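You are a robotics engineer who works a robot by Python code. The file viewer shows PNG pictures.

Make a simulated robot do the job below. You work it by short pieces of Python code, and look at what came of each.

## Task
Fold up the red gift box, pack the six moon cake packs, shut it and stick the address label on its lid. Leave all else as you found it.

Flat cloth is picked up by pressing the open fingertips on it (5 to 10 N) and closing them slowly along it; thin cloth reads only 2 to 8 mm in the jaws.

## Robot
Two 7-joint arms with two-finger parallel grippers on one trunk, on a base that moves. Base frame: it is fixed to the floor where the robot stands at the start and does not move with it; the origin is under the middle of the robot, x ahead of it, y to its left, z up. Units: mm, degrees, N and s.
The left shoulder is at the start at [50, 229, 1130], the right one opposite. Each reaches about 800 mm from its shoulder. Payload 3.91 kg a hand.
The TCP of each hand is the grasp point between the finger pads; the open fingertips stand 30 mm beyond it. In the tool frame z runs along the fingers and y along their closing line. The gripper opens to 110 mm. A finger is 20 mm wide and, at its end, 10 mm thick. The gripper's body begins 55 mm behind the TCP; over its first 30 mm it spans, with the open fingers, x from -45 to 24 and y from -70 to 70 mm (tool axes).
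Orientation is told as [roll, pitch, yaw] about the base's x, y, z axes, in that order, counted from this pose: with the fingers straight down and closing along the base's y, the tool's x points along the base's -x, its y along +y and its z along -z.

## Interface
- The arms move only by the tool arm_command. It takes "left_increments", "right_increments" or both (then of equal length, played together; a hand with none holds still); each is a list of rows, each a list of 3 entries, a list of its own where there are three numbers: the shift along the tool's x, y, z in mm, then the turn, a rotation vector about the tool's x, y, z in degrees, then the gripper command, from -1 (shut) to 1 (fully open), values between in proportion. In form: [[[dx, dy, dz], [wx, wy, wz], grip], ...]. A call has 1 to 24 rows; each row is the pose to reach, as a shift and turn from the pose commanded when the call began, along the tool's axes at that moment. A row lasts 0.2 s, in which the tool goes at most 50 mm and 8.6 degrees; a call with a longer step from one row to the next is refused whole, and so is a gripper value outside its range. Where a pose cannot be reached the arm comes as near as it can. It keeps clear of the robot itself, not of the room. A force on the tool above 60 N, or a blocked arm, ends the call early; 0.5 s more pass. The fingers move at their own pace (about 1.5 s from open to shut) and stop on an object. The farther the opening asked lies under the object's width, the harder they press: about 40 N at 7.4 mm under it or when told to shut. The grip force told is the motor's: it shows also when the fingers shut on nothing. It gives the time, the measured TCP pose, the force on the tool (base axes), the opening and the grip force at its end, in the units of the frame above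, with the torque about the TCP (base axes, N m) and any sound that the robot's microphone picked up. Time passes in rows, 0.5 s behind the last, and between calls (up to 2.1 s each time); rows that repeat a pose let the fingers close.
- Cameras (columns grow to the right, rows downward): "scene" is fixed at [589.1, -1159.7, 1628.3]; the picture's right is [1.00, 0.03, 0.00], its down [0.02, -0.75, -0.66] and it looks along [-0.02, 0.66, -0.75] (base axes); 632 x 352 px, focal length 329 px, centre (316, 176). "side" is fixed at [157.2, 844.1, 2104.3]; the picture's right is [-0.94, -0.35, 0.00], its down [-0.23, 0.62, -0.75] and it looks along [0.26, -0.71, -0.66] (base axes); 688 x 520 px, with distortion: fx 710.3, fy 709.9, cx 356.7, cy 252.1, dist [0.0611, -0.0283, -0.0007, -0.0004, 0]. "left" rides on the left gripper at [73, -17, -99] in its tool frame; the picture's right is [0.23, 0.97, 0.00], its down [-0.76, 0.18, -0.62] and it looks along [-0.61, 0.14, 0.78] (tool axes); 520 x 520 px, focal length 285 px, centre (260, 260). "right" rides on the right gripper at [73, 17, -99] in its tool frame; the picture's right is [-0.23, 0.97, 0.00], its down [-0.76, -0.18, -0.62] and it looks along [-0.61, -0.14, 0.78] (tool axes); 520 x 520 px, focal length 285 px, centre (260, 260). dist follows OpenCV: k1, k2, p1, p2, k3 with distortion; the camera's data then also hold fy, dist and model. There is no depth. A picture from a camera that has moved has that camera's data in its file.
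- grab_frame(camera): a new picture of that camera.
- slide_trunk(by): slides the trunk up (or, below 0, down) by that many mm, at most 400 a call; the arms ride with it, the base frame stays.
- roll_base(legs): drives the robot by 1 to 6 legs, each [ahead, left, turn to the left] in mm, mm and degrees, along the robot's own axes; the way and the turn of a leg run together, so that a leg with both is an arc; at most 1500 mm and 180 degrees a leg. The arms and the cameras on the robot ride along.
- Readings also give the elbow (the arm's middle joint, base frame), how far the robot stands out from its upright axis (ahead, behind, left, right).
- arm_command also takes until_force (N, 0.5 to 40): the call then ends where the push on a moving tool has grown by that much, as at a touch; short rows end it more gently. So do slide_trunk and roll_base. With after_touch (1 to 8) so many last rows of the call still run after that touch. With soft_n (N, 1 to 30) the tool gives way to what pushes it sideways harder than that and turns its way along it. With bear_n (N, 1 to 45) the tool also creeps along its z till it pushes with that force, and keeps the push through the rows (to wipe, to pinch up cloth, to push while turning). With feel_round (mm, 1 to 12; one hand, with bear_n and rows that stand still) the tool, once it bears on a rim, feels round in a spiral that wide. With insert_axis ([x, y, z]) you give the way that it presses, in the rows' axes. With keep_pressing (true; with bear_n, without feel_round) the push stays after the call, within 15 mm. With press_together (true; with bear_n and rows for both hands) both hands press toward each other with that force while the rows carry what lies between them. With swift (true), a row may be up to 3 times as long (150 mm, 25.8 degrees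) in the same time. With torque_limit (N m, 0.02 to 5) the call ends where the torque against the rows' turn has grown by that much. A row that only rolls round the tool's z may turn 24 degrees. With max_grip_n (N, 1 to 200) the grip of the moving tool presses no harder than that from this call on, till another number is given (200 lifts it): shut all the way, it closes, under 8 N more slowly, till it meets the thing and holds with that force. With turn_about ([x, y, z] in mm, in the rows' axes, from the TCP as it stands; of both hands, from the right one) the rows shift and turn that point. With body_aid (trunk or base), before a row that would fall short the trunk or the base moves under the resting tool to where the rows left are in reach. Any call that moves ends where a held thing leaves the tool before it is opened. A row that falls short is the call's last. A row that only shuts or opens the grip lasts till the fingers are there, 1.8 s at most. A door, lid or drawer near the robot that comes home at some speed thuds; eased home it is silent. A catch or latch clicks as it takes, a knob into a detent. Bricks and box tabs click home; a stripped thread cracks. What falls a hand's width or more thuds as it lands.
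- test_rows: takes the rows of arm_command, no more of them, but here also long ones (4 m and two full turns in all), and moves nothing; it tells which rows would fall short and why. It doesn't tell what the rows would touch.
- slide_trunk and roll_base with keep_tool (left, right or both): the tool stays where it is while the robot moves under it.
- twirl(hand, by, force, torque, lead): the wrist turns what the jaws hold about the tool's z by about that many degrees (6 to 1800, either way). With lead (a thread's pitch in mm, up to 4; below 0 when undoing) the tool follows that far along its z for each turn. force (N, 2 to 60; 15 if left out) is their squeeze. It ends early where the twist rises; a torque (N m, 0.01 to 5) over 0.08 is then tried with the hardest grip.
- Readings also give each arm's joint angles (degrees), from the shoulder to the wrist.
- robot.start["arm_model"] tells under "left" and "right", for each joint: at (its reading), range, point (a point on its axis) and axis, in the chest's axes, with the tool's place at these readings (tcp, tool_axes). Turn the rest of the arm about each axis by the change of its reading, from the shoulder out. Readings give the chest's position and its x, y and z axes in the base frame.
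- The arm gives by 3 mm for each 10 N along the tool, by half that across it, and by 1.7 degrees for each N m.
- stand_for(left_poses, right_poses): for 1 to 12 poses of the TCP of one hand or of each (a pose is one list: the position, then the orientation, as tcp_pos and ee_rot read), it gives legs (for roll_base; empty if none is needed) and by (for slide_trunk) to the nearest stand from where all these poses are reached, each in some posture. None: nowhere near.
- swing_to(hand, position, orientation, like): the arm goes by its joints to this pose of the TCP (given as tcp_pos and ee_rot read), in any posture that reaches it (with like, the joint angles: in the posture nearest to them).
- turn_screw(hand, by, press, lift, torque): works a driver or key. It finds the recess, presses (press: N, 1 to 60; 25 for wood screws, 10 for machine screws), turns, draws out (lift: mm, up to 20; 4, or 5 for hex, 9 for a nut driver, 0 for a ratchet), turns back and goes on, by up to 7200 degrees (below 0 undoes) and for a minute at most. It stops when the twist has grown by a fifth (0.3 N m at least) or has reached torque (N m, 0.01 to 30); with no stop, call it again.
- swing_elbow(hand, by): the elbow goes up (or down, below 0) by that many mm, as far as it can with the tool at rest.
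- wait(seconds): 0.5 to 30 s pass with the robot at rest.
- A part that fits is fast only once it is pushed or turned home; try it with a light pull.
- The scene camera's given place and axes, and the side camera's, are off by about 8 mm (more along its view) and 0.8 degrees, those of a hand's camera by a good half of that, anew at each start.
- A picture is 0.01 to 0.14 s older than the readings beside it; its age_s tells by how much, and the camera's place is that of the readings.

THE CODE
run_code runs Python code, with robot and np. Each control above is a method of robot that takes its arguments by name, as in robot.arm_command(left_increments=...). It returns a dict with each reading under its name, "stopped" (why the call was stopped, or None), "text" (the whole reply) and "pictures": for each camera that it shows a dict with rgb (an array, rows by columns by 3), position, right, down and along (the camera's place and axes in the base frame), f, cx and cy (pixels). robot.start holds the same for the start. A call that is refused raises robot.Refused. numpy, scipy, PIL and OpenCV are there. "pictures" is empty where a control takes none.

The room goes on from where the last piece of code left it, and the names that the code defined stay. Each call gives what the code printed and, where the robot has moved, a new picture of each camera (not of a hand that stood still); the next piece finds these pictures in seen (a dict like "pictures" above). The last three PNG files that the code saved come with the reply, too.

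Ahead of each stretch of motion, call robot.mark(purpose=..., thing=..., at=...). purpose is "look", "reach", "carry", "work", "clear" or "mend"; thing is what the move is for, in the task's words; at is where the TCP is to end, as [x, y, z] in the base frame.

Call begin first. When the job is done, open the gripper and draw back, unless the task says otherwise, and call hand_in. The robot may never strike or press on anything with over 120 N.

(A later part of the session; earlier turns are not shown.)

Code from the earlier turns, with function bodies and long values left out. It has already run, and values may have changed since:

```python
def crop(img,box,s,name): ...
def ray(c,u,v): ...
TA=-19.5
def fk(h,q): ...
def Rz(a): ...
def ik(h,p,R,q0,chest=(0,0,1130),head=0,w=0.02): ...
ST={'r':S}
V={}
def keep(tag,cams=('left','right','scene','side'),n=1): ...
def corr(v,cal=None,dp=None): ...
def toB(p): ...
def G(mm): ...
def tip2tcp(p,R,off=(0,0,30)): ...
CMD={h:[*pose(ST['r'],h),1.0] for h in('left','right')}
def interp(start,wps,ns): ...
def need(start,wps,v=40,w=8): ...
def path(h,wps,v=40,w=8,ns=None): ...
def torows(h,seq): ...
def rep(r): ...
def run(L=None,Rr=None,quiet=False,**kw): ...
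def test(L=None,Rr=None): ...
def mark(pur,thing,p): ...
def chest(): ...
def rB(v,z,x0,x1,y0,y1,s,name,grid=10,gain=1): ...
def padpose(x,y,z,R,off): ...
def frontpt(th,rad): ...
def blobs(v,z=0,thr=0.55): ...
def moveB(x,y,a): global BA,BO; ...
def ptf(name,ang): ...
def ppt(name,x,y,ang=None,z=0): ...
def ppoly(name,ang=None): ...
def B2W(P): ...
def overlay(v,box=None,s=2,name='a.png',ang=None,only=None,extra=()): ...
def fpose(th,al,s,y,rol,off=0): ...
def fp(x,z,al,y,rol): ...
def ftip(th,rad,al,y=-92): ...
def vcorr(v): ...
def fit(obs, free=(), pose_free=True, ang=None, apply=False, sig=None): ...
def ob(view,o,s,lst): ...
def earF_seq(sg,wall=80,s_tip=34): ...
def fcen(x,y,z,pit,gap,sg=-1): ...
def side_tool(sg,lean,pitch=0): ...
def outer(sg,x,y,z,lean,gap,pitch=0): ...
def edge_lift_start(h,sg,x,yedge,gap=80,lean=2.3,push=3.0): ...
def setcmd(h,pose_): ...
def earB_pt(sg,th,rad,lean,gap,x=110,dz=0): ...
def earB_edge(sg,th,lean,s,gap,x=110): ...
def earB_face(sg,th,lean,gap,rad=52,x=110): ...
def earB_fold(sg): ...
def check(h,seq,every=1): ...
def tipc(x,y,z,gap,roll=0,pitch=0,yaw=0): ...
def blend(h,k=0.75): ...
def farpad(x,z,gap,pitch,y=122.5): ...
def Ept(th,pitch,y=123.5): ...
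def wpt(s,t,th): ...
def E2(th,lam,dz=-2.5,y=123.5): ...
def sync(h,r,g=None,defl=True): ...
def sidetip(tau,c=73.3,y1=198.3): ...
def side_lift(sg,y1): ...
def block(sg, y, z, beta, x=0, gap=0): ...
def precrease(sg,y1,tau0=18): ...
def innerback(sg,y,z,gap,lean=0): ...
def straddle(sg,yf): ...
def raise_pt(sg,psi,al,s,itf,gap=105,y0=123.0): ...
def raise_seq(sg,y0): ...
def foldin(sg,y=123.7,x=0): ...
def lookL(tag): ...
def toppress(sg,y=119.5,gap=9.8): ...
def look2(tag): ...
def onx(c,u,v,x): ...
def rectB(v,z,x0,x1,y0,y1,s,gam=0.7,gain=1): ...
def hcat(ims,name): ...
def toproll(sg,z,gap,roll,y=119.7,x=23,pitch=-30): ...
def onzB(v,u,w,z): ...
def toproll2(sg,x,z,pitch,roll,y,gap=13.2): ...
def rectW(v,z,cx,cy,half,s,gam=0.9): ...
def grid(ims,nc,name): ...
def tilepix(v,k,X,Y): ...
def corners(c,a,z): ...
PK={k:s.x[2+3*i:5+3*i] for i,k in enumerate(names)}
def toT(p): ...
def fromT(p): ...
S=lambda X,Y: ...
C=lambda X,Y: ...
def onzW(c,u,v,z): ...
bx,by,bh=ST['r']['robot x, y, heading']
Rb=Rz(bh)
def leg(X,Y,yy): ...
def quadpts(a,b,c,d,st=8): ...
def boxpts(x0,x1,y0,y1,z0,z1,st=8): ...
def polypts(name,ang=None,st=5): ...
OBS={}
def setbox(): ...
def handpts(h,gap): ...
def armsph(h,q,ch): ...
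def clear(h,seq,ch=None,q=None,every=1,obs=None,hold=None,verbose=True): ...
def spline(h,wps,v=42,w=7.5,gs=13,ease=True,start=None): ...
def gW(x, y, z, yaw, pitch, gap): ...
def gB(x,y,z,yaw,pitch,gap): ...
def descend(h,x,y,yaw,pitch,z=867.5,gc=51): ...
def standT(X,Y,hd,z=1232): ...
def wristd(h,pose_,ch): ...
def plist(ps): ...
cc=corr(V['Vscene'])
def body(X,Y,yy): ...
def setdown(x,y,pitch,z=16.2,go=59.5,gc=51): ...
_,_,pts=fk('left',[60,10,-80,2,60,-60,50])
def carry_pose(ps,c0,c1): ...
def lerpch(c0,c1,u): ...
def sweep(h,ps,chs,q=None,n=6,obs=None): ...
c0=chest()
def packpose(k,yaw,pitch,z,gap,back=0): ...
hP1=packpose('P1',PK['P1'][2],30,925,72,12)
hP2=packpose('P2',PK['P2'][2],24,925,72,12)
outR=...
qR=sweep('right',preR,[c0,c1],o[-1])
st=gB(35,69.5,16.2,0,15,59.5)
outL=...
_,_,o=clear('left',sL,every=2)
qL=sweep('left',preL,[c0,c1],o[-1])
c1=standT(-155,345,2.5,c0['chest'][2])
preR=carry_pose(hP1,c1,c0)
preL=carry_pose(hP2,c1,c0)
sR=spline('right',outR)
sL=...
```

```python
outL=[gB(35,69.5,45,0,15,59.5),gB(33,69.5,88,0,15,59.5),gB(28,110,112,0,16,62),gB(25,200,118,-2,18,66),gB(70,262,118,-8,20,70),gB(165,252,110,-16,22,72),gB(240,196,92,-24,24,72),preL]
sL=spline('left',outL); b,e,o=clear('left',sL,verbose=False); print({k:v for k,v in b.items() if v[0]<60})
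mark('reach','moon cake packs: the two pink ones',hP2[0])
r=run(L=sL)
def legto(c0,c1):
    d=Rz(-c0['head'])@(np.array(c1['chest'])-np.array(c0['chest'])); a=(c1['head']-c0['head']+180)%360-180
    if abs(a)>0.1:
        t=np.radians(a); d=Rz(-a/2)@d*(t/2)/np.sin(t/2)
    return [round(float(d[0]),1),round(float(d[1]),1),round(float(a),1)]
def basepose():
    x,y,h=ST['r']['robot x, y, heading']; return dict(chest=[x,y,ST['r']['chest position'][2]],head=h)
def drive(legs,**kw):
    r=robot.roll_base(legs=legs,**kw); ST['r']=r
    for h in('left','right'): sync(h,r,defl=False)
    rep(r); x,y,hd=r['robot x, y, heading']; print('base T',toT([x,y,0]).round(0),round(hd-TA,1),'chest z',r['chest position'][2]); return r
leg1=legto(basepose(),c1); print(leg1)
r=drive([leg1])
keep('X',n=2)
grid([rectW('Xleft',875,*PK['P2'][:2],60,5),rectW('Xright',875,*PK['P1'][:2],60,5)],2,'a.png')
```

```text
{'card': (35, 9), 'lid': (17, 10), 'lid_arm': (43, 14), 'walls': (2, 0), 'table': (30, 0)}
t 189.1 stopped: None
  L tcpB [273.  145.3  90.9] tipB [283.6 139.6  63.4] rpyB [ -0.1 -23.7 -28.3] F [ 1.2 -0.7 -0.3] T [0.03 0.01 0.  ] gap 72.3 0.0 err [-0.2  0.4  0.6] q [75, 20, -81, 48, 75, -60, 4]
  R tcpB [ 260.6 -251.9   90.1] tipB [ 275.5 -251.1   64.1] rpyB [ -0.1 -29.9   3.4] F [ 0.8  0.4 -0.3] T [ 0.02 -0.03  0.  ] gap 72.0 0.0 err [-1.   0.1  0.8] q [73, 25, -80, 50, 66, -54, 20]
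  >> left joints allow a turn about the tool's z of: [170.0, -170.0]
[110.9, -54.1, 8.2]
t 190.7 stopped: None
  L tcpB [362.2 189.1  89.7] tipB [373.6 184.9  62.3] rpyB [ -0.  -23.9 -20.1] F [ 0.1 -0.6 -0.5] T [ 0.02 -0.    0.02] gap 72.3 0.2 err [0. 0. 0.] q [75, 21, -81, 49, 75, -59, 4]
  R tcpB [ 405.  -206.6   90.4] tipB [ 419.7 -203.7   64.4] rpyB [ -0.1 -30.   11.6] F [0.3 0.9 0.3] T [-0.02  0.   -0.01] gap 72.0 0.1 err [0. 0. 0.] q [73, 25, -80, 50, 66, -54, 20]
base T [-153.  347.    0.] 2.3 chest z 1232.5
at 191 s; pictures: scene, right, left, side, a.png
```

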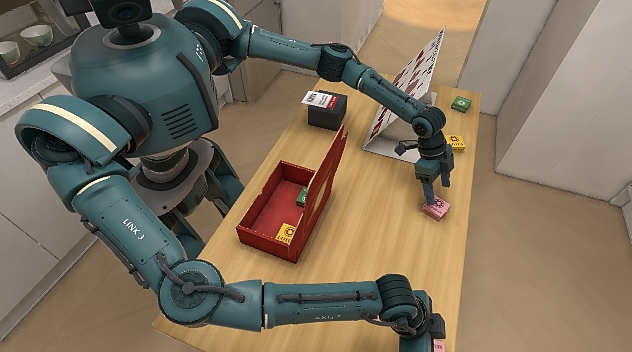

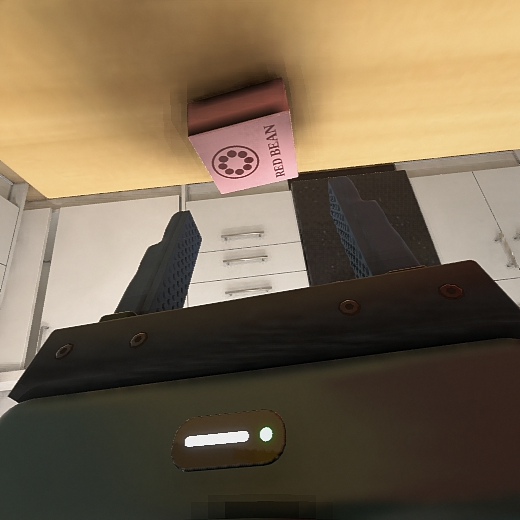

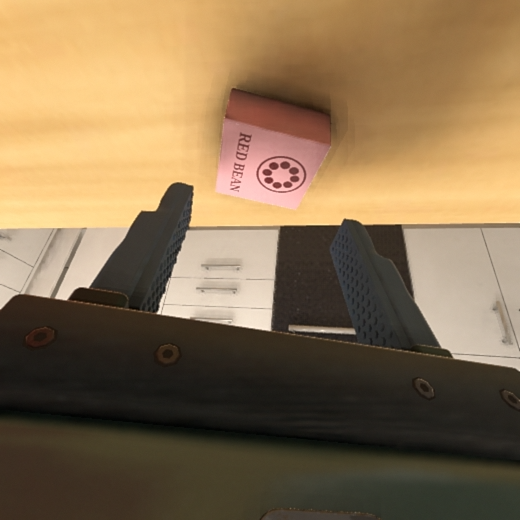

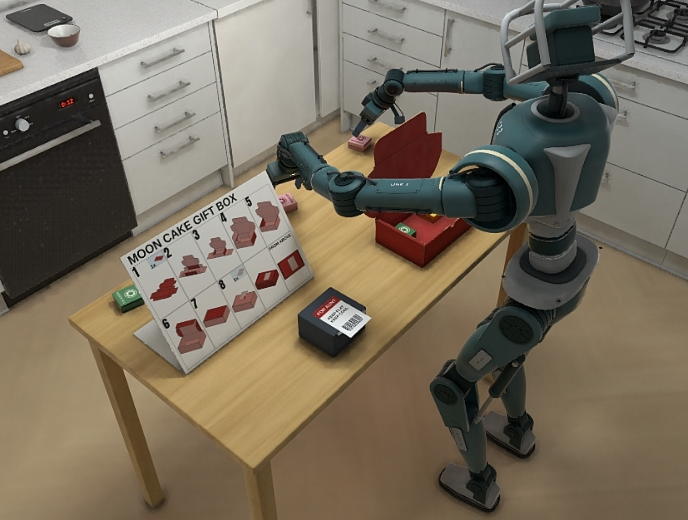

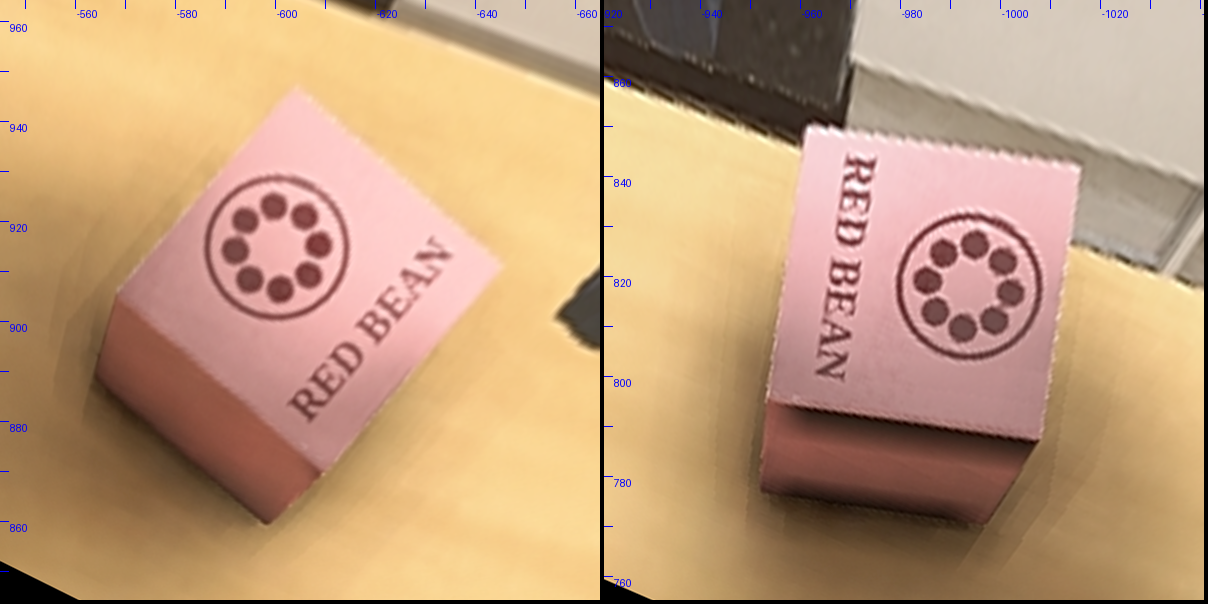

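```python
PK['P2']=np.array([906.7,-605.5,-41.0]); PK['P1']=np.array([817.1,-984.5,-8.3])
def descend2(h,k,yaw,pitch,z,back=2,gc=51):
    p0=CMD[h][0]+CMD[h][1]@[0,0,20]; e=packpose(k,yaw,pitch,z,gc,back); p1=e[0]+e[1]@[0,0,20]
    out=[]
    for u,w,g in[(0.7,0.5,71),(0.35,0.1,70),(0.1,0,68),(0,0,64),(0,0,56),(0,0,gc),(0,0,gc)]:
        q=p1+(p0-p1)*[w,w,u]; out.append(gW(*q,yaw,pitch,g))
    return out
sL=descend2('left','P2',PK['P2'][2],24,871.5); sR=descend2('right','P1',PK['P1'][2],30,872)
t=test(L=sL,Rr=sR)
if 'every row is in reach' in t['text']:
    mark('reach','moon cake packs: the two pink ones',sL[-1][0])
    r=run(L=sL,Rr=sR)
```

```text
every row is in reach
t 192.9 stopped: None
  L tcpB [367.4 182.7  36. ] tipB [378.8 178.4   8.6] rpyB [ -0.1 -23.9 -20.5] F [-0.6 -0.2 -0.7] T [0.01 0.04 0.03] gap 55.1 22.0 err [-0.8 -1.  -0.8] q [70, 15, -79, 37, 75, -54, -2]
  R tcpB [ 414.2 -208.9   36.7] tipB [ 428.9 -205.8   10.7] rpyB [ -0.1 -30.   12.1] F [-0.   0.3  0.1] T [0.04 0.   0.05] gap 54.7 22.4 err [ 0.1 -0.   0.4] q [69, 19, -78, 36, 68, -47, 11]
  >> left joints allow a turn about the tool's z of: [170.0, -180.0] | right joints allow a turn about the tool's z of: [160.0, -180.0]
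at 193 s; pictures: scene, right, left, side
```

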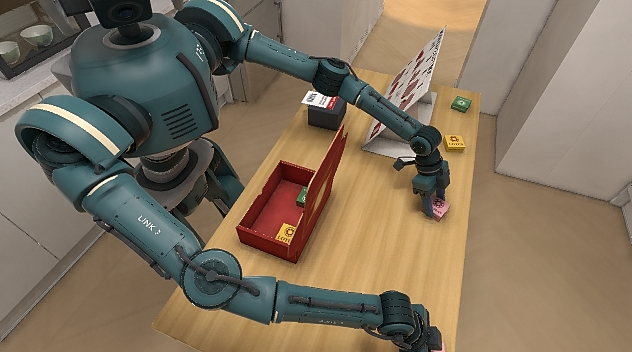

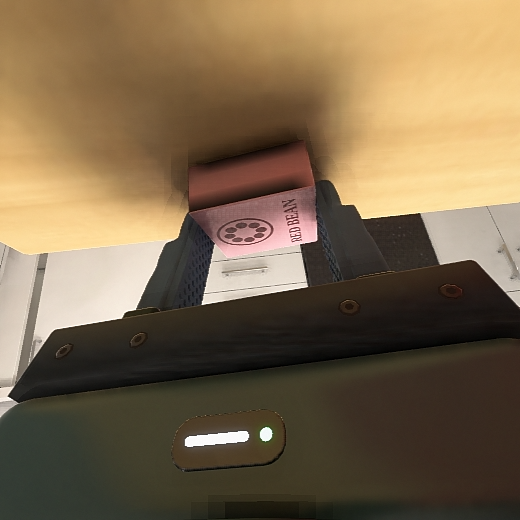

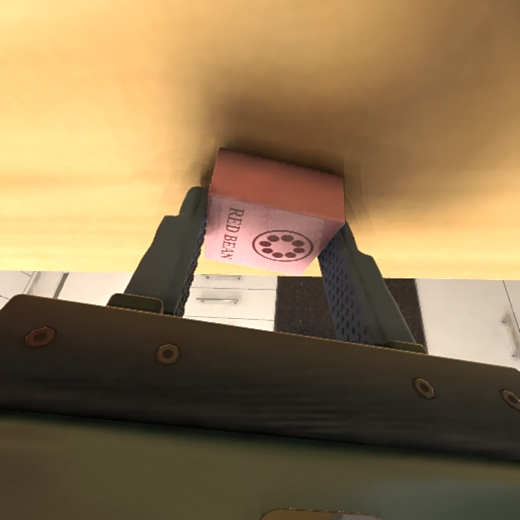

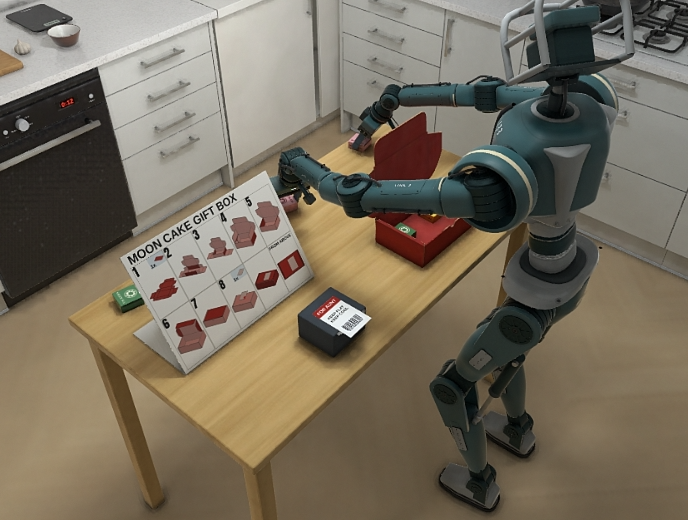

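```python
cA=basepose(); cB=standT(-280,362,0,cA['chest'][2])
def shift(ps,d): return (ps[0]+np.array(d,float),ps[1],ps[2])
upL=gB(362,200,104,-18,24,51); upR=gB(408,-235,104,9,30,51)
lL=spline('left',[shift(CMD['left'],[0,0,25]),upL]); lR=spline('right',[shift(CMD['right'],[0,0,25]),upR])
_,_,oL=clear('left',lL,every=9); _,_,oR=clear('right',lR,every=9)
qL=sweep('left',upL,[cA,cB],oL[-1]); qR=sweep('right',upR,[cA,cB],oR[-1])
aL=carry_pose(upL,cA,cB); aR=carry_pose(upR,cA,cB); print(toB(aL[0]),toB(aR[0]))
wL=[gB(185,243,112,-15,24,51),gB(105,262,118,-9,24,51),gB(25,255,120,-3,24,51),gB(-20,205,118,0,24,51)]
wR=[gB(190,-275,110,4,30,51),gB(95,-280,115,2,30,51),gB(30,-225,118,0,30,51),gB(26,-110,118,0,30,51),gB(31,-25,112,0,30,51),gB(33,0,98,0,30,51)]
sL=spline('left',wL,start=aL,v=30); sR=spline('right',wR,start=aR); print(len(sL),len(sR))
clear('left',sL+[gB(-31,0,110,0,24,51),gB(-31,0,60,0,24,51),gB(-31,0,20.5,0,24,59)],ch=cB,q=qL,every=3); _=clear('right',sR+[gB(33,0,60,0,30,51),gB(33,0,21,0,30,59)],ch=cB,q=qR,every=3)
```

```text
0 [380. 179.  27.] 51 [ 71.  17. -80.  41.  75. -56.  -0.] 0.0 {'table': 25}
3 [366. 199.  95.] 51 [ 77.  26. -80.  56.  74. -63.   9.] 0.0 {}
left min {'card': (66, 3), 'card_arm': (56, 3), 'lid_arm': (57, 0), 'table': (25, 0)} ikerr 0
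0 [ 429. -206.   29.] 51 [ 70.  20. -78.  39.  68. -49.  13.] 0.0 {}
3 [ 413. -234.   95.] 51 [ 75.  30. -78.  56.  66. -58.  23.] 0.0 {}
right min {'table': (26, 0)} ikerr 0
left sweep {'card': (54, np.float64(0.4)), 'card_arm': (59, np.float64(0.0)), 'lid': (22, np.float64(1.0)), 'lid_arm': (54, np.float64(1.0))}
right sweep {'lid': (58, np.float64(1.0)), 'lid_arm': (81, np.float64(1.0))}
[235.56597778 188.42958772 122.27090915] [ 261.76935965 -252.05497283  121.32050808]
12 13
0 [237. 198.  97.] 51 [ 77.  29. -80.  60.  74. -63.  11.] 0.0 {}
3 [171. 250. 105.] 51 [ 74.  46. -80.  83.  70. -66.  25.] 0.0 {'lid': 18}
6 [ 87. 262. 110.] 51 [ 72.  59. -80. 106.  64. -69.  42.] 0.0 {}
9 [  7. 240. 110.] 51 [ 69.  64. -80. 125.  56. -75.  61.] 0.0 {}
12 [-27.  -0. 101.] 51 [ 69.  18. -85. 116.  47. -98.  92.] 0.0 {}
14 [-27.  -0.  11.] 59 [ 62.  18. -93. 109.  36. -88.  92.] 0.0 {'walls': 8, 'table': 9}
left min {'card': (37, 2), 'lid': (15, 2), 'lid_arm': (52, 2), 'walls': (8, 14), 'walls_arm': (51, 14), 'table': (9, 14)} ikerr 0
0 [ 253. -259.   97.] 51 [ 74.  36. -78.  65.  64. -59.  28.] 0.0 {}
3 [ 132. -283.  105.] 51 [ 70.  57. -79. 101.  56. -65.  48.] 0.0 {}
6 [  34. -222.  109.] 51 [ 67.  58. -81. 125.  46. -77.  70.] 0.0 {}
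9 [ 31. -99. 109.] 51 [ 68.  35. -83. 119.  42. -90.  82.] 0.0 {}
12 [38.  0. 89.] 51 [ 68.  16. -85. 105.  39. -92.  87.] 0.0 {}
14 [38.  0. 12.] 59 [ 61.  15. -91.  98.  31. -84.  88.] 0.0 {'walls': 9, 'table': 9}
right min {'lid': (36, 1), 'walls': (9, 14), 'walls_arm': (41, 14), 'table': (9, 14)} ikerr 0
at 193 s; pictures: none, as the robot has not moved
```

```python
upL=gB(365,207,104,-19,24,51)
lL=spline('left',[shift(CMD['left'],[0,0,25]),upL])
mark('carry','moon cake packs (pink): into the red gift box',gB(33,0,21,0,30,51)[0])
run(L=lL,Rr=lR,quiet=True)
r=drive([legto(basepose(),cB)])
for h in('left','right'): CMD[h][2]=G(51)
wL=[gB(185,251,112,-16,24,51),gB(105,268,118,-10,24,51),gB(25,258,120,-3,24,51),gB(-20,195,118,0,24,51)]
sL=spline('left',wL,v=30); sR=spline('right',wR)
bL,_,_=clear('left',sL,verbose=False); bR,_,_=clear('right',sR,verbose=False); print({k:v for k,v in bL.items() if v[0]<50},{k:v for k,v in bR.items() if v[0]<50})
if min(v[0] for v in list(bL.values())+list(bR.values()))>14:
    r=run(L=sL,Rr=sR)
    keep('Y',n=2)
    rectB('Yright',24,-10,90,-120,120,5,0.7).save('a.png')
```

```text
t 195.9 stopped: None
  L tcpB [237.6 193.9 122.5] tipB [249.  189.6  95.1] rpyB [  0.2 -24.  -21.5] F [-0.7 -0.2 -0.7] T [0.04 0.   0.01] gap 55.1 22.4 err [0. 0. 0.] q [77, 25, -80, 54, 75, -63, 6]
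  R tcpB [ 262.5 -250.9  120.7] tipB [ 277.5 -249.2   94.7] rpyB [ -0.1 -30.1   6.8] F [-0.4  0.3 -0.5] T [0.   0.02 0.01] gap 54.7 22.5 err [0. 0. 0.] q [75, 31, -79, 57, 66, -58, 23]
base T [-277.  363.    0.] 0.5 chest z 1230.7
{'card': (30, 2), 'lid': (23, 2), 'walls': (48, 11)} {'lid': (36, 1), 'walls': (30, 8)}
t 199.0 stopped: None
  L tcpB [-27.9 195.2 136.6] tipB [-15.7 195.1 109.2] rpyB [ -0.2 -24.   -0.2] F [-0.  -0.2 -0.4] T [-0.01  0.01 -0.03] gap 55.1 22.2 err [0.3 0.2 0.3] q [70, 57, -83, 130, 53, -82, 72]
  R tcpB [ 20.3  -1.  115. ] tipB [35.4 -0.9 89.1] rpyB [  0.1 -30.2   0.2] F [-0.4  0.1 -0.8] T [-0.01  0.01  0.  ] gap 54.7 23.2 err [-2.7 -1.  -0.3] q [68, 17, -86, 106, 39, -93, 88]
  >> left joints allow a turn about the tool's z of: [270.0, -140.0] | right joints allow a turn about the tool's z of: [130.0, -300.0]
at 199 s; pictures: scene, right, left, side, a.png
```

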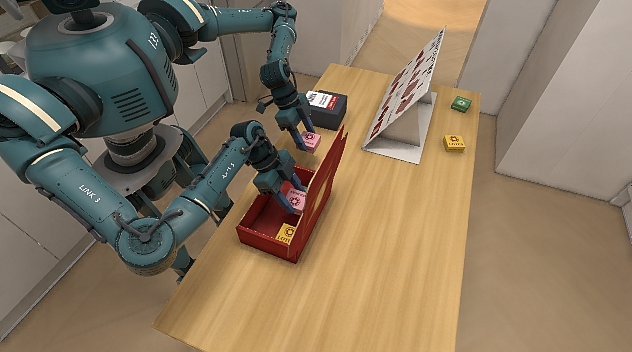

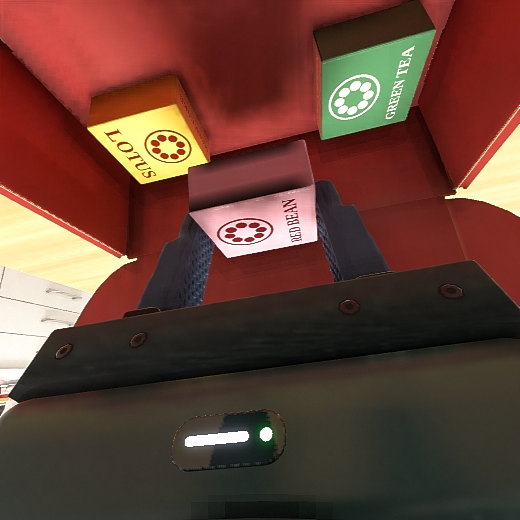

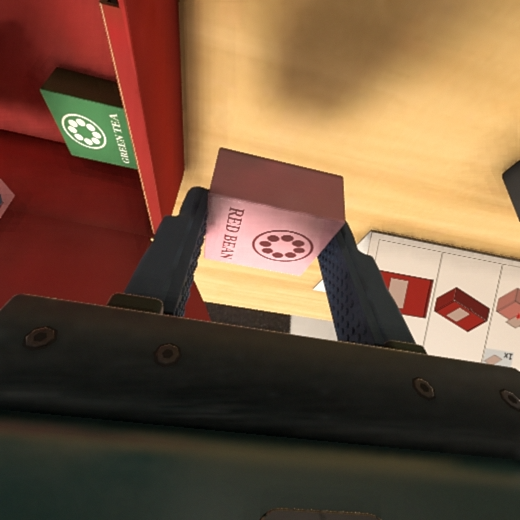

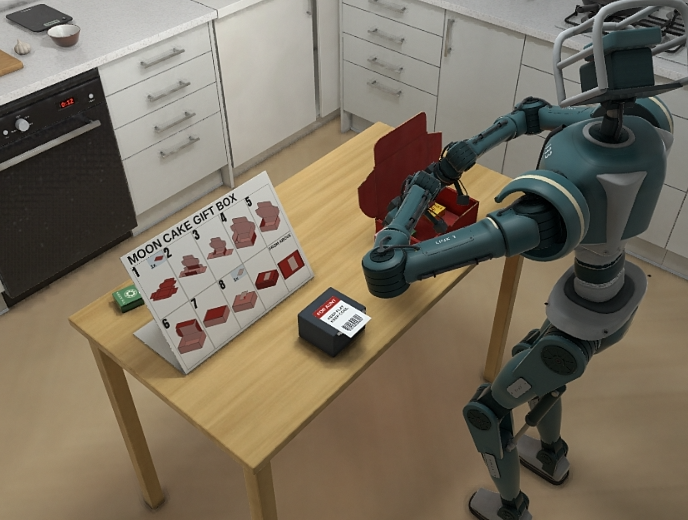

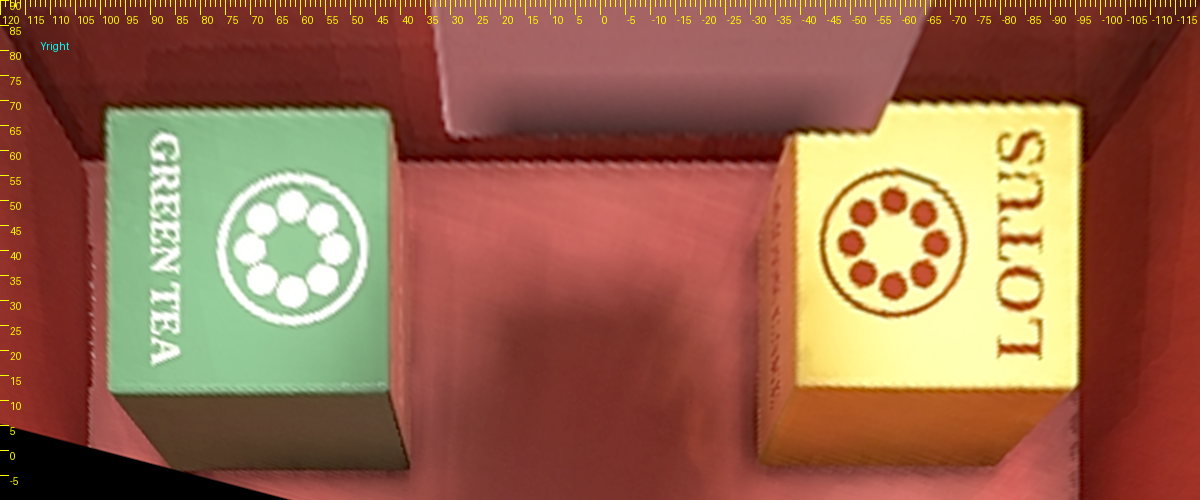

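```python
sR=setdown(35.5,2.4,30,z=21.0)
mark('carry','moon cake pack (pink): set it in the box, back middle',sR[-1][0])
r=run(Rr=sR)
```

```text
t 200.6 stopped: None
  L tcpB [-27.8 195.9 136.3] tipB [-15.6 195.9 108.9] rpyB [ -0.2 -24.    0.3] F [-0.4 -0.4 -1.1] T [-0.04  0.    0.  ] gap 55.1 22.4 err [0.3 0.9 0. ] q [70, 57, -83, 130, 52, -82, 73]
  R tcpB [24.2  0.7 38.6] tipB [39.2  0.8 12.6] rpyB [  0.1 -29.9   0.1] F [-0.5  1.2 -0.2] T [-0.01 -0.01  0.02] gap 59.2 0.0 err [-1.3 -1.7  0.3] q [62, 15, -91, 98, 32, -84, 88]
  >> right joints allow a turn about the tool's z of: [130.0, -300.0]
at 201 s; pictures: scene, right, side
```

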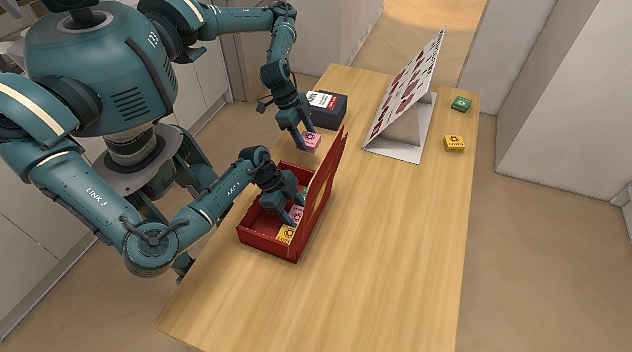

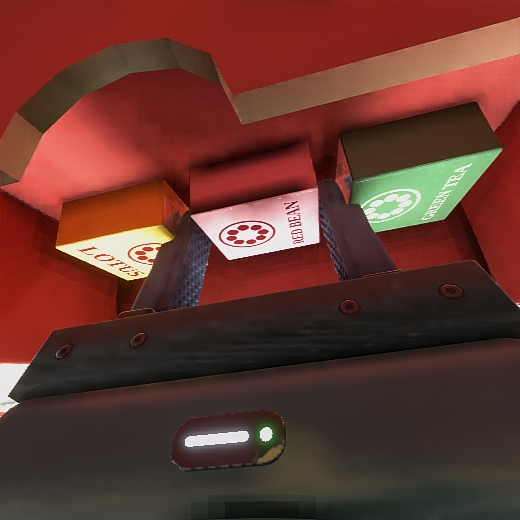

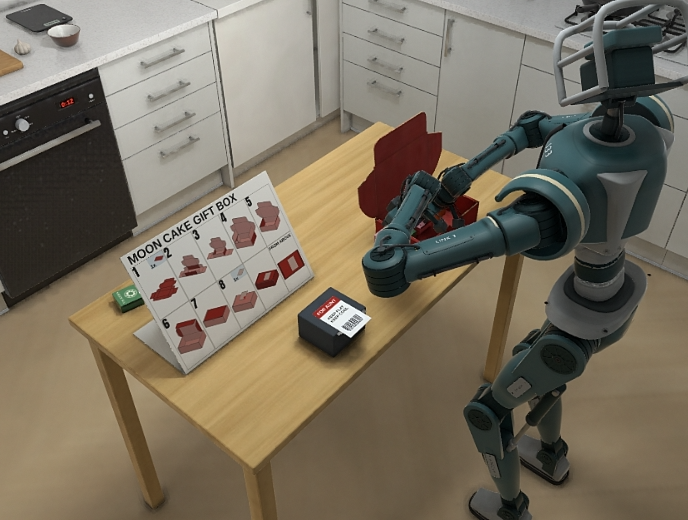

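```python
from scipy.optimize import minimize
cN=basepose()
trR=gB(0,-165,140,0,20,68); trL=gB(-5,150,140,0,20,68)
qR=ik('right',trR[0],trR[1],ST['r']['right_joint angles'],**cN)[0]; qL=ik('left',trL[0],trL[1],ST['r']['left_joint angles'],**cN)[0]
def bodypts(items,c):
    P=[];Rr=[]
    for h,ps,q in items:
        C_,r_=armsph(h,q,c); H=(handpts(h,70)@ps[1].T+ps[0])[::6]
        P+=[C_,H]; Rr+=[r_,np.full(len(H),6.)]
    P=np.vstack(P)-[c['chest'][0],c['chest'][1],0]
    return P@Rz(c['head']),np.concatenate(Rr)
BP,BRr=bodypts([('left',trL,qL),('right',trR,qR)],cN)
def arcs(W,n=14):
    out=[]
    for a,b in zip(W,W[1:]):
        t=np.radians(b[2]-a[2]); d=Rz(-a[2])[:2,:2]@(np.array(b[:2])-a[:2])
        if abs(t)>1e-3: d=Rz(-np.degrees(t)/2)[:2,:2]@d*(t/2)/np.sin(t/2)
        for u in np.linspace(0,1,n):
            e=d*u if abs(t)<1e-3 or u==0 else Rz(np.degrees(t*u)/2)[:2,:2]@d*np.sin(t*u/2)/(t/2)
            out.append([*(np.array(a[:2])+Rz(a[2])[:2,:2]@e),a[2]+np.degrees(t)*u])
    return np.array(out)
LEGS=np.array([[45,45],[45,1146],[589,1146],[589,45]])
def rectd(P,x0,x1,y0,y1): return np.hypot(np.maximum.reduce([x0-P[:,0],P[:,0]-x1,0*P[:,0]]),np.maximum.reduce([y0-P[:,1],P[:,1]-y1,0*P[:,0]]))
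hips=np.array([[x,y] for x in(-130,125) for y in(-210,0,210)])
def tripclear(W,BP=BP,BRr=BRr,n=14):
    D={k:[] for k in('card','lid','disp','walls','leg','cab','hip','cab_arm')}
    for X,Y,hd in arcs(W,n):
        PT_=BP@Rz(hd).T+[X,Y,0]; Pw=fromT(PT_)
        for k in('card','lid','disp','walls'): D[k].append((OBS[k].query(Pw)[0]-BRr).min())
        D['leg'].append(np.hypot(*(LEGS-[X,Y]).T).min()-295-30)
        D['cab'].append(rectd(np.array([[X,Y]]),1010,2000,1710,3000)[0]-295)
        D['cab_arm'].append((rectd(PT_,1010,2000,1710,3000)-BRr).min())
        D['hip'].append(rectd(hips@Rz(hd)[:2,:2].T+[X,Y],0,634,0,1191).min())
    return {k:np.array(v) for k,v in D.items()}
w0=[*toT(cN['chest'])[:2],cN['head']-TA]
for end in [(800,1420,-115),(830,1400,-118),(760,1450,-110)]:
    ch=standT(*end,1232)
    gY=packpose('Y2',PK['Y2'][2]-180,20,871,72,2); gG=packpose('G2',PK['G2'][2]-90,20,871,72,2)
    print(end,round(wristd('left',gY,ch)),round(wristd('right',gG,ch)))
    clear('left',[gY],ch=ch,q=qL); clear('right',[gG],ch=ch,q=qR)
    print({k:round(v.min()) for k,v in tripclear([end,end],n=2).items()})
```

```text
(800, 1420, -115) 583 376
0 [387. 468.   9.] 72 [ 69.   6. -78.  43.  71. -61.  -9.] 0.0 {'table': 7}
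left min {'card': (66, 0), 'table': (7, 0)} ikerr 0
0 [387. 701.   9.] 72 [ 61.  32. -89. 112.  43. -79.  72.] 0.0 {'table': 7}
right min {'card': (45, 0), 'card_arm': (53, 0), 'table': (7, 0)} ikerr 0
{'card': -4, 'lid': 564, 'disp': 350, 'walls': 636, 'leg': 21, 'cab': 63, 'hip': 162, 'cab_arm': 371}
(830, 1400, -118) 576 370
0 [387. 468.   9.] 72 [ 69.   7. -79.  46.  70. -61.  -3.] 0.0 {'table': 7}
left min {'card': (66, 0), 'table': (7, 0)} ikerr 0
0 [387. 701.   9.] 72 [ 61.  35. -89. 113.  43. -77.  68.] 0.0 {'table': 7}
right min {'card': (45, 0), 'card_arm': (59, 0), 'table': (7, 0)} ikerr 0
{'card': -4, 'lid': 566, 'disp': 361, 'walls': 637, 'leg': 25, 'cab': 63, 'hip': 169, 'cab_arm': 400}
(760, 1450, -110) 601 387
0 [387. 468.   9.] 72 [ 70.  -2. -74.  28.  74. -61. -23.] 0.1 {'table': 7}
left min {'card': (66, 0), 'table': (7, 0)} ikerr 0.1
0 [387. 701.   9.] 72 [ 61.  29. -89. 109.  42. -82.  77.] 0.0 {'table': 7}
right min {'card': (45, 0), 'card_arm': (41, 0), 'table': (7, 0)} ikerr 0
{'card': -5, 'lid': 564, 'disp': 342, 'walls': 637, 'leg': 24, 'cab': 66, 'hip': 164, 'cab_arm': 327}
at 201 s; pictures: none, as the robot has not moved
```

```python
keep('Z',('scene','side'),n=3)
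cc=corr(V['Zscene']); cs=corr(V['Zside'])
for nm,u,v in [('cab corner',495,172),('cab front far',612,206),('cab side far',497,117),('door r',455,100),('door l',352,68)]: print(nm,toT(onzW(cc,u,v,0)).round(0))
print('leg foot',toT(onzW(cs,153,505,0)).round(0))
crop(V['Zscene']['rgb'],(330,0,632,352),3.5,'a.png')
def standfor(L=None,Rr=None):
    a={}
    if L: a['left_poses']=[plist(p) for p in L]
    if Rr: a['right_poses']=[plist(p) for p in Rr]
    f=robot.stand_for(**a); c=basepose(); p=np.array(c['chest'],float); hd=c['head']
    if f.get('legs') is None: print(f['text']); return
    for ah,le,tu in f['legs']:
        t=np.radians(tu); d=np.array([ah,le,0.])
        if abs(t)>1e-3: d=Rz(tu/2)@d*np.sin(t/2)/(t/2)
        p=p+Rz(hd)@d; hd+=tu
    print(f['legs'],f['by'],'-> T',toT(p).round(0),round(hd-TA))
standfor([gY],[gG]); standfor([gY]); standfor(None,[gG]); standfor([packpose('Y2',PK['Y2'][2]-90,10,871,72)],[packpose('G2',PK['G2'][2]-90,10,871,72)])
```

```text
cab corner [ 985. 1691.    0.]
cab front far [1652. 1659.    0.]
cab side far [ 979. 2301.    0.]
door r [ 654. 2406.    0.]
door l [-274. 2560.    0.]
leg foot [ 580. 1157.    0.]
[[1125.0, 525.0, 0.0], [0.0, 0.0, -30.0]] 0.0 -> T [ 844.  898. 1232.] -30
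[[1125.0, 0.0, 0.0]] 0.0 -> T [ 848.  373. 1232.] 0
[[375.0, 1125.0, 0.0]] 0.0 -> T [  88. 1492. 1232.] 0
[[1125.0, 525.0, 0.0], [0.0, 0.0, -15.0]] -100.0 -> T [ 844.  898. 1232.] -14
at 201 s; pictures: scene, side, a.png
```

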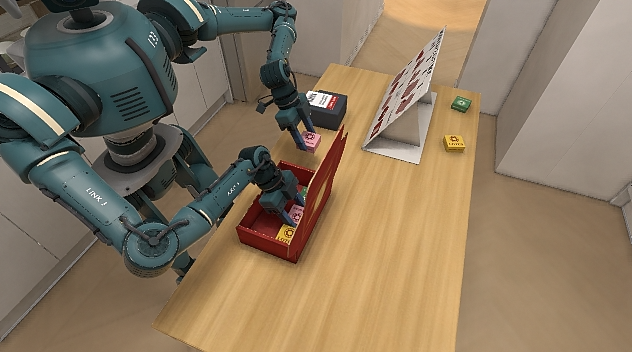

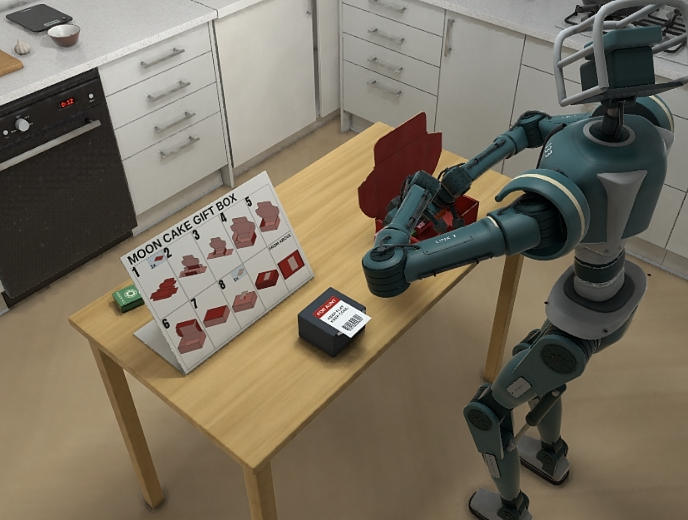

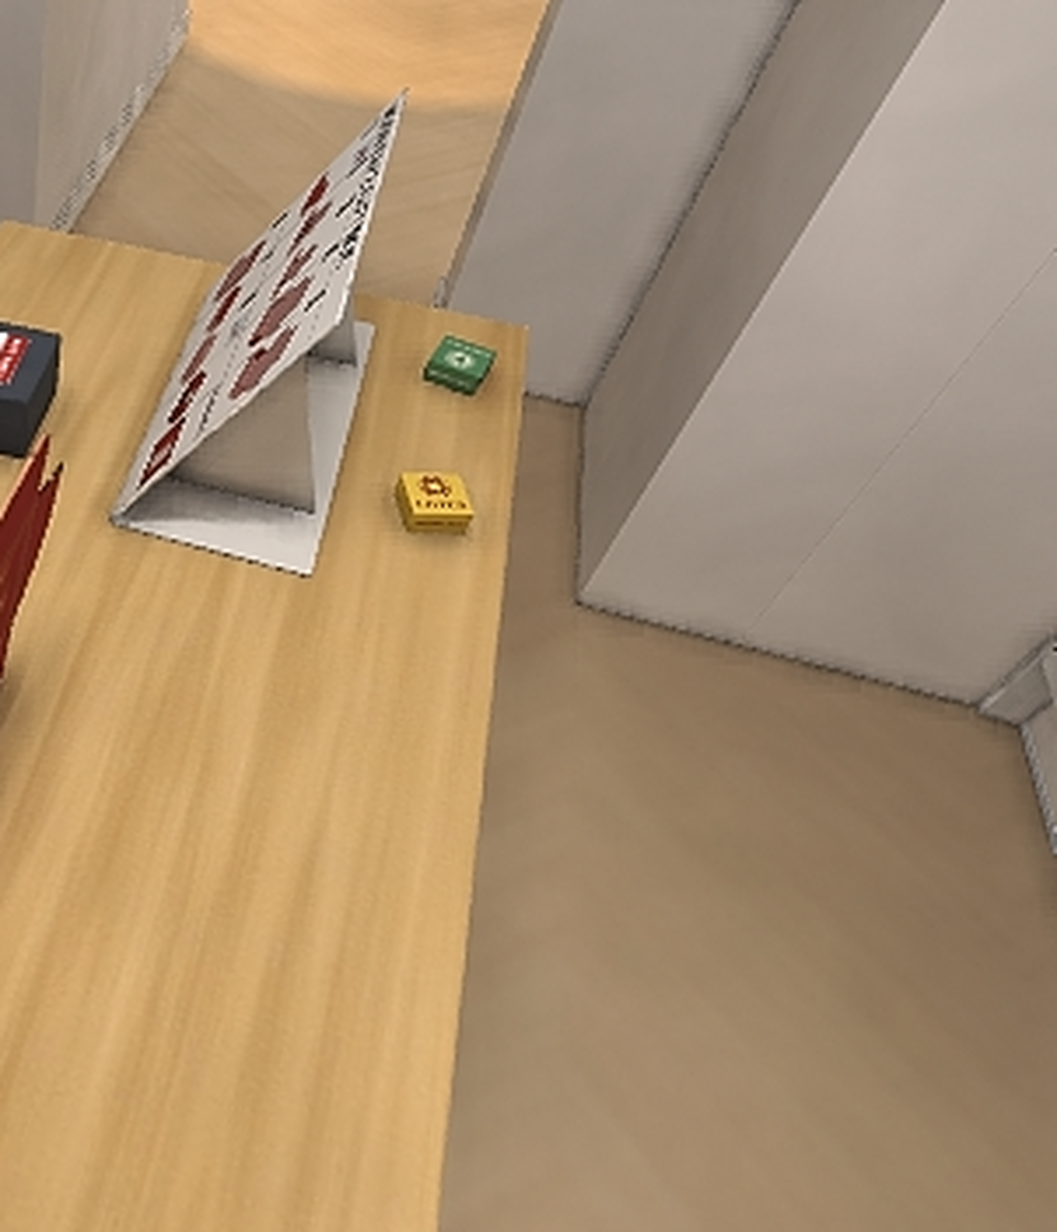

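```python
LEGS=np.array([[45,45],[45,1150],[587,1152],[589,45]])
def tripclear(W,BP,BRr,n=14):
    D={k:[] for k in('card','lid','disp','walls','leg','cab','hip','cab_arm')}
    for X,Y,hd in arcs(W,n):
        PT_=BP@Rz(hd).T+[X,Y,0]; Pw=fromT(PT_)
        for k in('card','lid','disp','walls'): D[k].append((OBS[k].query(Pw,distance_upper_bound=400)[0].clip(0,400)-BRr).min())
        D['leg'].append(np.hypot(*(LEGS-[X,Y]).T).min()-295-30)
        D['cab'].append(rectd(np.array([[X,Y]]),980,2000,1685,3000)[0]-295)
        D['cab_arm'].append((rectd(PT_,980,2000,1685,3000)-BRr).min())
        D['hip'].append(rectd(hips@Rz(hd)[:2,:2].T+[X,Y],0,634,0,1191).min())
    return {k:np.array(v) for k,v in D.items()}
trR=gB(-45,-150,135,0,20,68); trL=gB(-20,120,135,0,20,68)
qR=ik('right',trR[0],trR[1],ST['r']['right_joint angles'],**cN)[0]; qL=ik('left',trL[0],trL[1],ST['r']['left_joint angles'],**cN)[0]; print(qR,qL)
BP,BRr=bodypts([('left',trL,qL),('right',trR,qR)],cN)
for end in [(620,1520,-115),(660,1520,-115),(660,1515,-120),(660,1515,-110),(620,1525,-122),(560,1525,-125)]:
    ch=standT(*end,1232); o=[]
    for h,ps,q in [('left',packpose('Y2',PK['Y2'][2]-180,20,871,72,2),qL),('left',packpose('Y2',PK['Y2'][2]-90,20,871,72,2),qL),('right',gG,qR)]:
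        b,e,qq=clear(h,[ps],ch=ch,q=q,verbose=False,obs=['card']); o.append((round(wristd(h,ps,ch)),b['card'][0],b['card_arm'][0],e,qq[0][[1,3,6]].tolist()))
    print(end,o,{k:round(v.min()) for k,v in tripclear([end,end],BP,BRr,n=2).items() if v.min()<150})
```

```text
[ 70.  47. -79. 133.  57. -94.  84.] [ 74.  41. -82. 125.  58. -92.  80.]
(620, 1520, -115) [(580, 66, 119, 0, [26.0, 45.0, -32.0]), (579, 21, 38, 0, [17.0, 45.0, 78.0]), (502, 45, 41, 0, [-6.0, 77.0, 76.0])] {'card': 60, 'leg': 44, 'cab': 101}
(660, 1520, -115) [(593, 66, 121, 0.1, [18.0, 35.0, -33.0]), (600, 21, 35, 0.1, [6.0, 30.0, 74.0]), (489, 45, 47, 0, [-0.0, 81.0, 74.0])] {'card': 75, 'leg': 50, 'cab': 65}
(660, 1515, -120) [(570, 66, 118, 0, [30.0, 50.0, -25.0]), (576, 21, 35, 0, [19.0, 47.0, 82.0]), (500, 45, 53, 0, [-5.0, 78.0, 71.0])] {'card': 65, 'leg': 45, 'cab': 67}
(660, 1515, -110) [(608, 66, 122, 0.2, [5.0, 19.0, -41.0]), (615, 21, 45, 3.5, [-9.0, 8.0, 64.0]), (467, 45, 38, 0, [7.0, 88.0, 78.0])] {'card': 42, 'leg': 45, 'cab': 67}
(620, 1525, -122) [(559, 66, 121, 0, [39.0, 55.0, -27.0]), (557, 21, 39, 0, [30.0, 56.0, 83.0]), (528, 45, 52, 0, [-15.0, 68.0, 70.0])] {'card': 13, 'leg': 49, 'cab': 99}
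(560, 1525, -125) [(534, 66, 124, 0, [54.0, 66.0, -28.0]), (520, 21, 37, 0, [46.0, 71.0, 85.0]), (558, 45, 54, 22.0, [-23.0, 65.0, 69.0])] {'card': -4, 'leg': 49, 'hip': 114}
at 201 s; pictures: none, as the robot has not moved
```

```python
END=[645,1521,-117]
def tripcost(x,BP=BP[::2],BRr=BRr[::2]):
    W=[w0]+[list(v) for v in x.reshape(-1,3)*[100,100,10]]+[END]; D=tripclear(W,BP,BRr,n=9); A=arcs(W,9)
    L=np.hypot(*np.diff(A[:,:2],axis=0).T).sum()+3*np.abs(np.diff(A[:,2])).sum()
    m={'card':75,'lid':45,'disp':35,'walls':30,'leg':70,'cab':90,'hip':100,'cab_arm':150}
    return L+sum((np.clip(m[k]-D[k],0,None)**2).sum() for k in D)*0.1
s=minimize(tripcost,np.array([-3.4,11.5,-1.5,0.0,15.6,-6.0]),method='Nelder-Mead',options=dict(maxfev=260,xatol=0.03,fatol=1))
WT=[w0]+[list(v) for v in (s.x.reshape(-1,3)*[100,100,10]).round(0)]+[END]; print(WT,s.fun)
D=tripclear(WT,BP,BRr,n=20); print({k:(round(v.min()),int(v.argmin())) for k,v in D.items()})
print(arcs(WT,5).round(0))
```

```text
[[np.float64(-276.85961938634426), np.float64(363.32196624103057), 0.5], [np.float64(-337.0), np.float64(1326.0), np.float64(-14.0)], [np.float64(0.0), np.float64(1560.0), np.float64(-47.0)], [645, 1521, -117]] 2492.6772267423403
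{'card': (68, 57), 'lid': (95, 0), 'disp': (47, 12), 'walls': (42, 1), 'leg': (49, 59), 'cab': (78, 59), 'hip': (150, 38), 'cab_arm': (246, 56)}
[[-277.  363.    0.]
 [-315.  602.   -3.]
 [-337.  843.   -7.]
 [-345. 1084.  -10.]
 [-337. 1326.  -14.]
 [-337. 1326.  -14.]
 [-266. 1402.  -22.]
 [-185. 1467.  -30.]
 [ -96. 1520.  -39.]
 [   0. 1560.  -47.]
 [   0. 1560.  -47.]
 [ 158. 1626.  -64.]
 [ 329. 1642.  -82.]
 [ 496. 1606. -100.]
 [ 645. 1521. -117.]]
at 201 s; pictures: none, as the robot has not moved
```

```python
sR=spline('right',[gB(35.5,2.4,50,0,30,59.5),gB(33,2,95,0,29,59.5),gB(15,-50,128,0,25,63),trR])
wL=[gB(-22,150,118,0,24,51),gB(-26,60,116,0,24,51),gB(-29,1,100,0,24,51)]
sL=[CMD['left']]*2+spline('left',wL)
sL=[tuple(a) for a in sL]+setdown(-29,0.8,24,z=20.5)
n=len(sL); print(len(sL),len(sR),[(round(toB(a[0])[1]),round(toB(b[0])[1])) for a,b in zip(sL,sR)])
bL,_,_=clear('left',sL,verbose=False); bR,_,_=clear('right',sR,verbose=False); print({k:v for k,v in bL.items() if v[0]<50},{k:v for k,v in bR.items() if v[0]<50})
mark('carry','moon cake pack (pink): set it in the box, front middle',sL[-1][0])
r=run(L=sL,Rr=sR)
```

```text
15 8 [(195, 2), (195, 2), (172, -9), (133, -40), (95, -73), (56, -105), (19, -135), (1, -150)]
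{'walls': (8, 14), 'walls_arm': (42, 12), 'table': (9, 12)} {'lid': (39, 1), 'walls': (27, 0), 'table': (31, 0)}
t 203.9 stopped: None
  L tcpB [-37.    1.5  37.7] tipB [-24.8   1.5  10.3] rpyB [ -0.2 -24.    0.3] F [-0.1  0.5 -0.4] T [0.   0.   0.02] gap 59.5 0.0 err [ 0.1  0.7 -1.1] q [62, 18, -94, 108, 37, -88, 92]
  R tcpB [ -54.7 -150.3  153.1] tipB [ -44.3 -150.3  124.9] rpyB [ -0.1 -20.2   0.2] F [-0.3 -0.4 -0.4] T [-0.01  0.02 -0.03] gap 67.9 0.0 err [-2.8 -0.3 -0.7] q [68, 47, -77, 133, 56, -95, 83]
  >> left joints allow a turn about the tool's z of: [300.0, -130.0] | right joints allow a turn about the tool's z of: [100.0, -280.0]
at 204 s; pictures: scene, right, left, side
```

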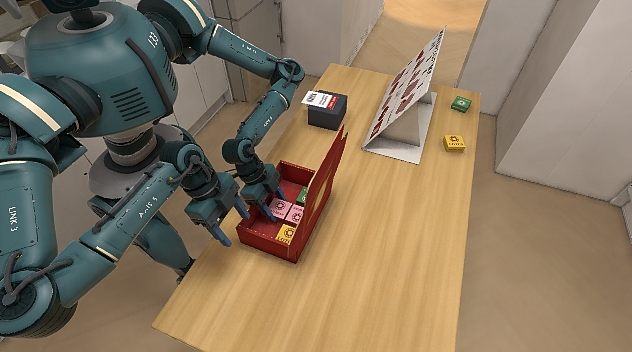

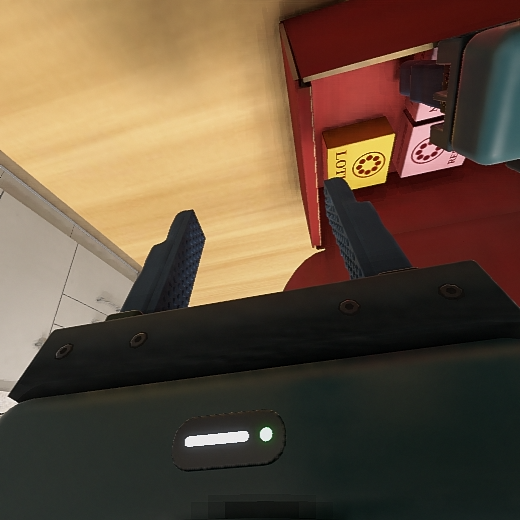

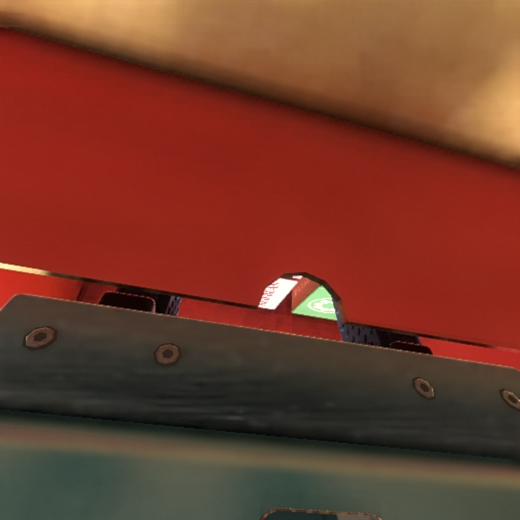

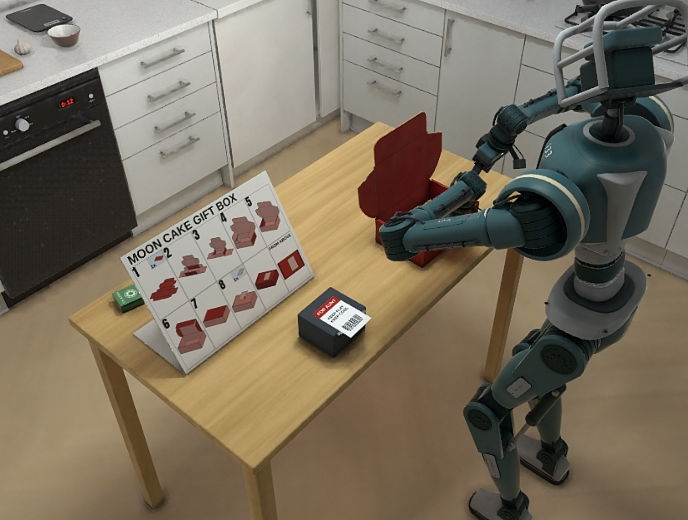

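```python
sL=spline('left',[gB(-29,0.8,50,0,24,59.5),gB(-28,3,98,0,23,60),gB(-24,50,128,0,21,64),trL])
mark('reach','moon cake packs: the two behind the card',gG[0])
run(L=sL,quiet=True)
cs_=[basepose()]+[standT(*w,1232) for w in WT[1:3]]
legs=[legto(a,b) for a,b in zip(cs_,cs_[1:])]; print(legs)
r=drive(legs)
```

```text
[[-173.3, 951.5, -14.5], [174.0, 377.9, -33.0]]
t 217.8 stopped: None
  L tcpB [196.6 985.6 154.9] tipB [203.5 978.1 126.7] rpyB [ -0.1 -20.  -47.1] F [ 0.  -0.3 -0.5] T [-0.    0.01 -0.01] gap 68.1 0.0 err [0. 0. 0.] q [72, 41, -79, 125, 58, -93, 79]
  R tcpB [-21.  821.4 152.9] tipB [-13.9 813.7 124.8] rpyB [ -0.1 -20.3 -47. ] F [ 0.8  0.2 -0.3] T [-0.02 -0.01 -0.01] gap 67.9 0.1 err [0. 0. 0.] q [68, 47, -77, 133, 56, -96, 83]
base T [   1. 1562.    0.] -46.8 chest z 1230.2
at 218 s; pictures: scene, right, left, side
```

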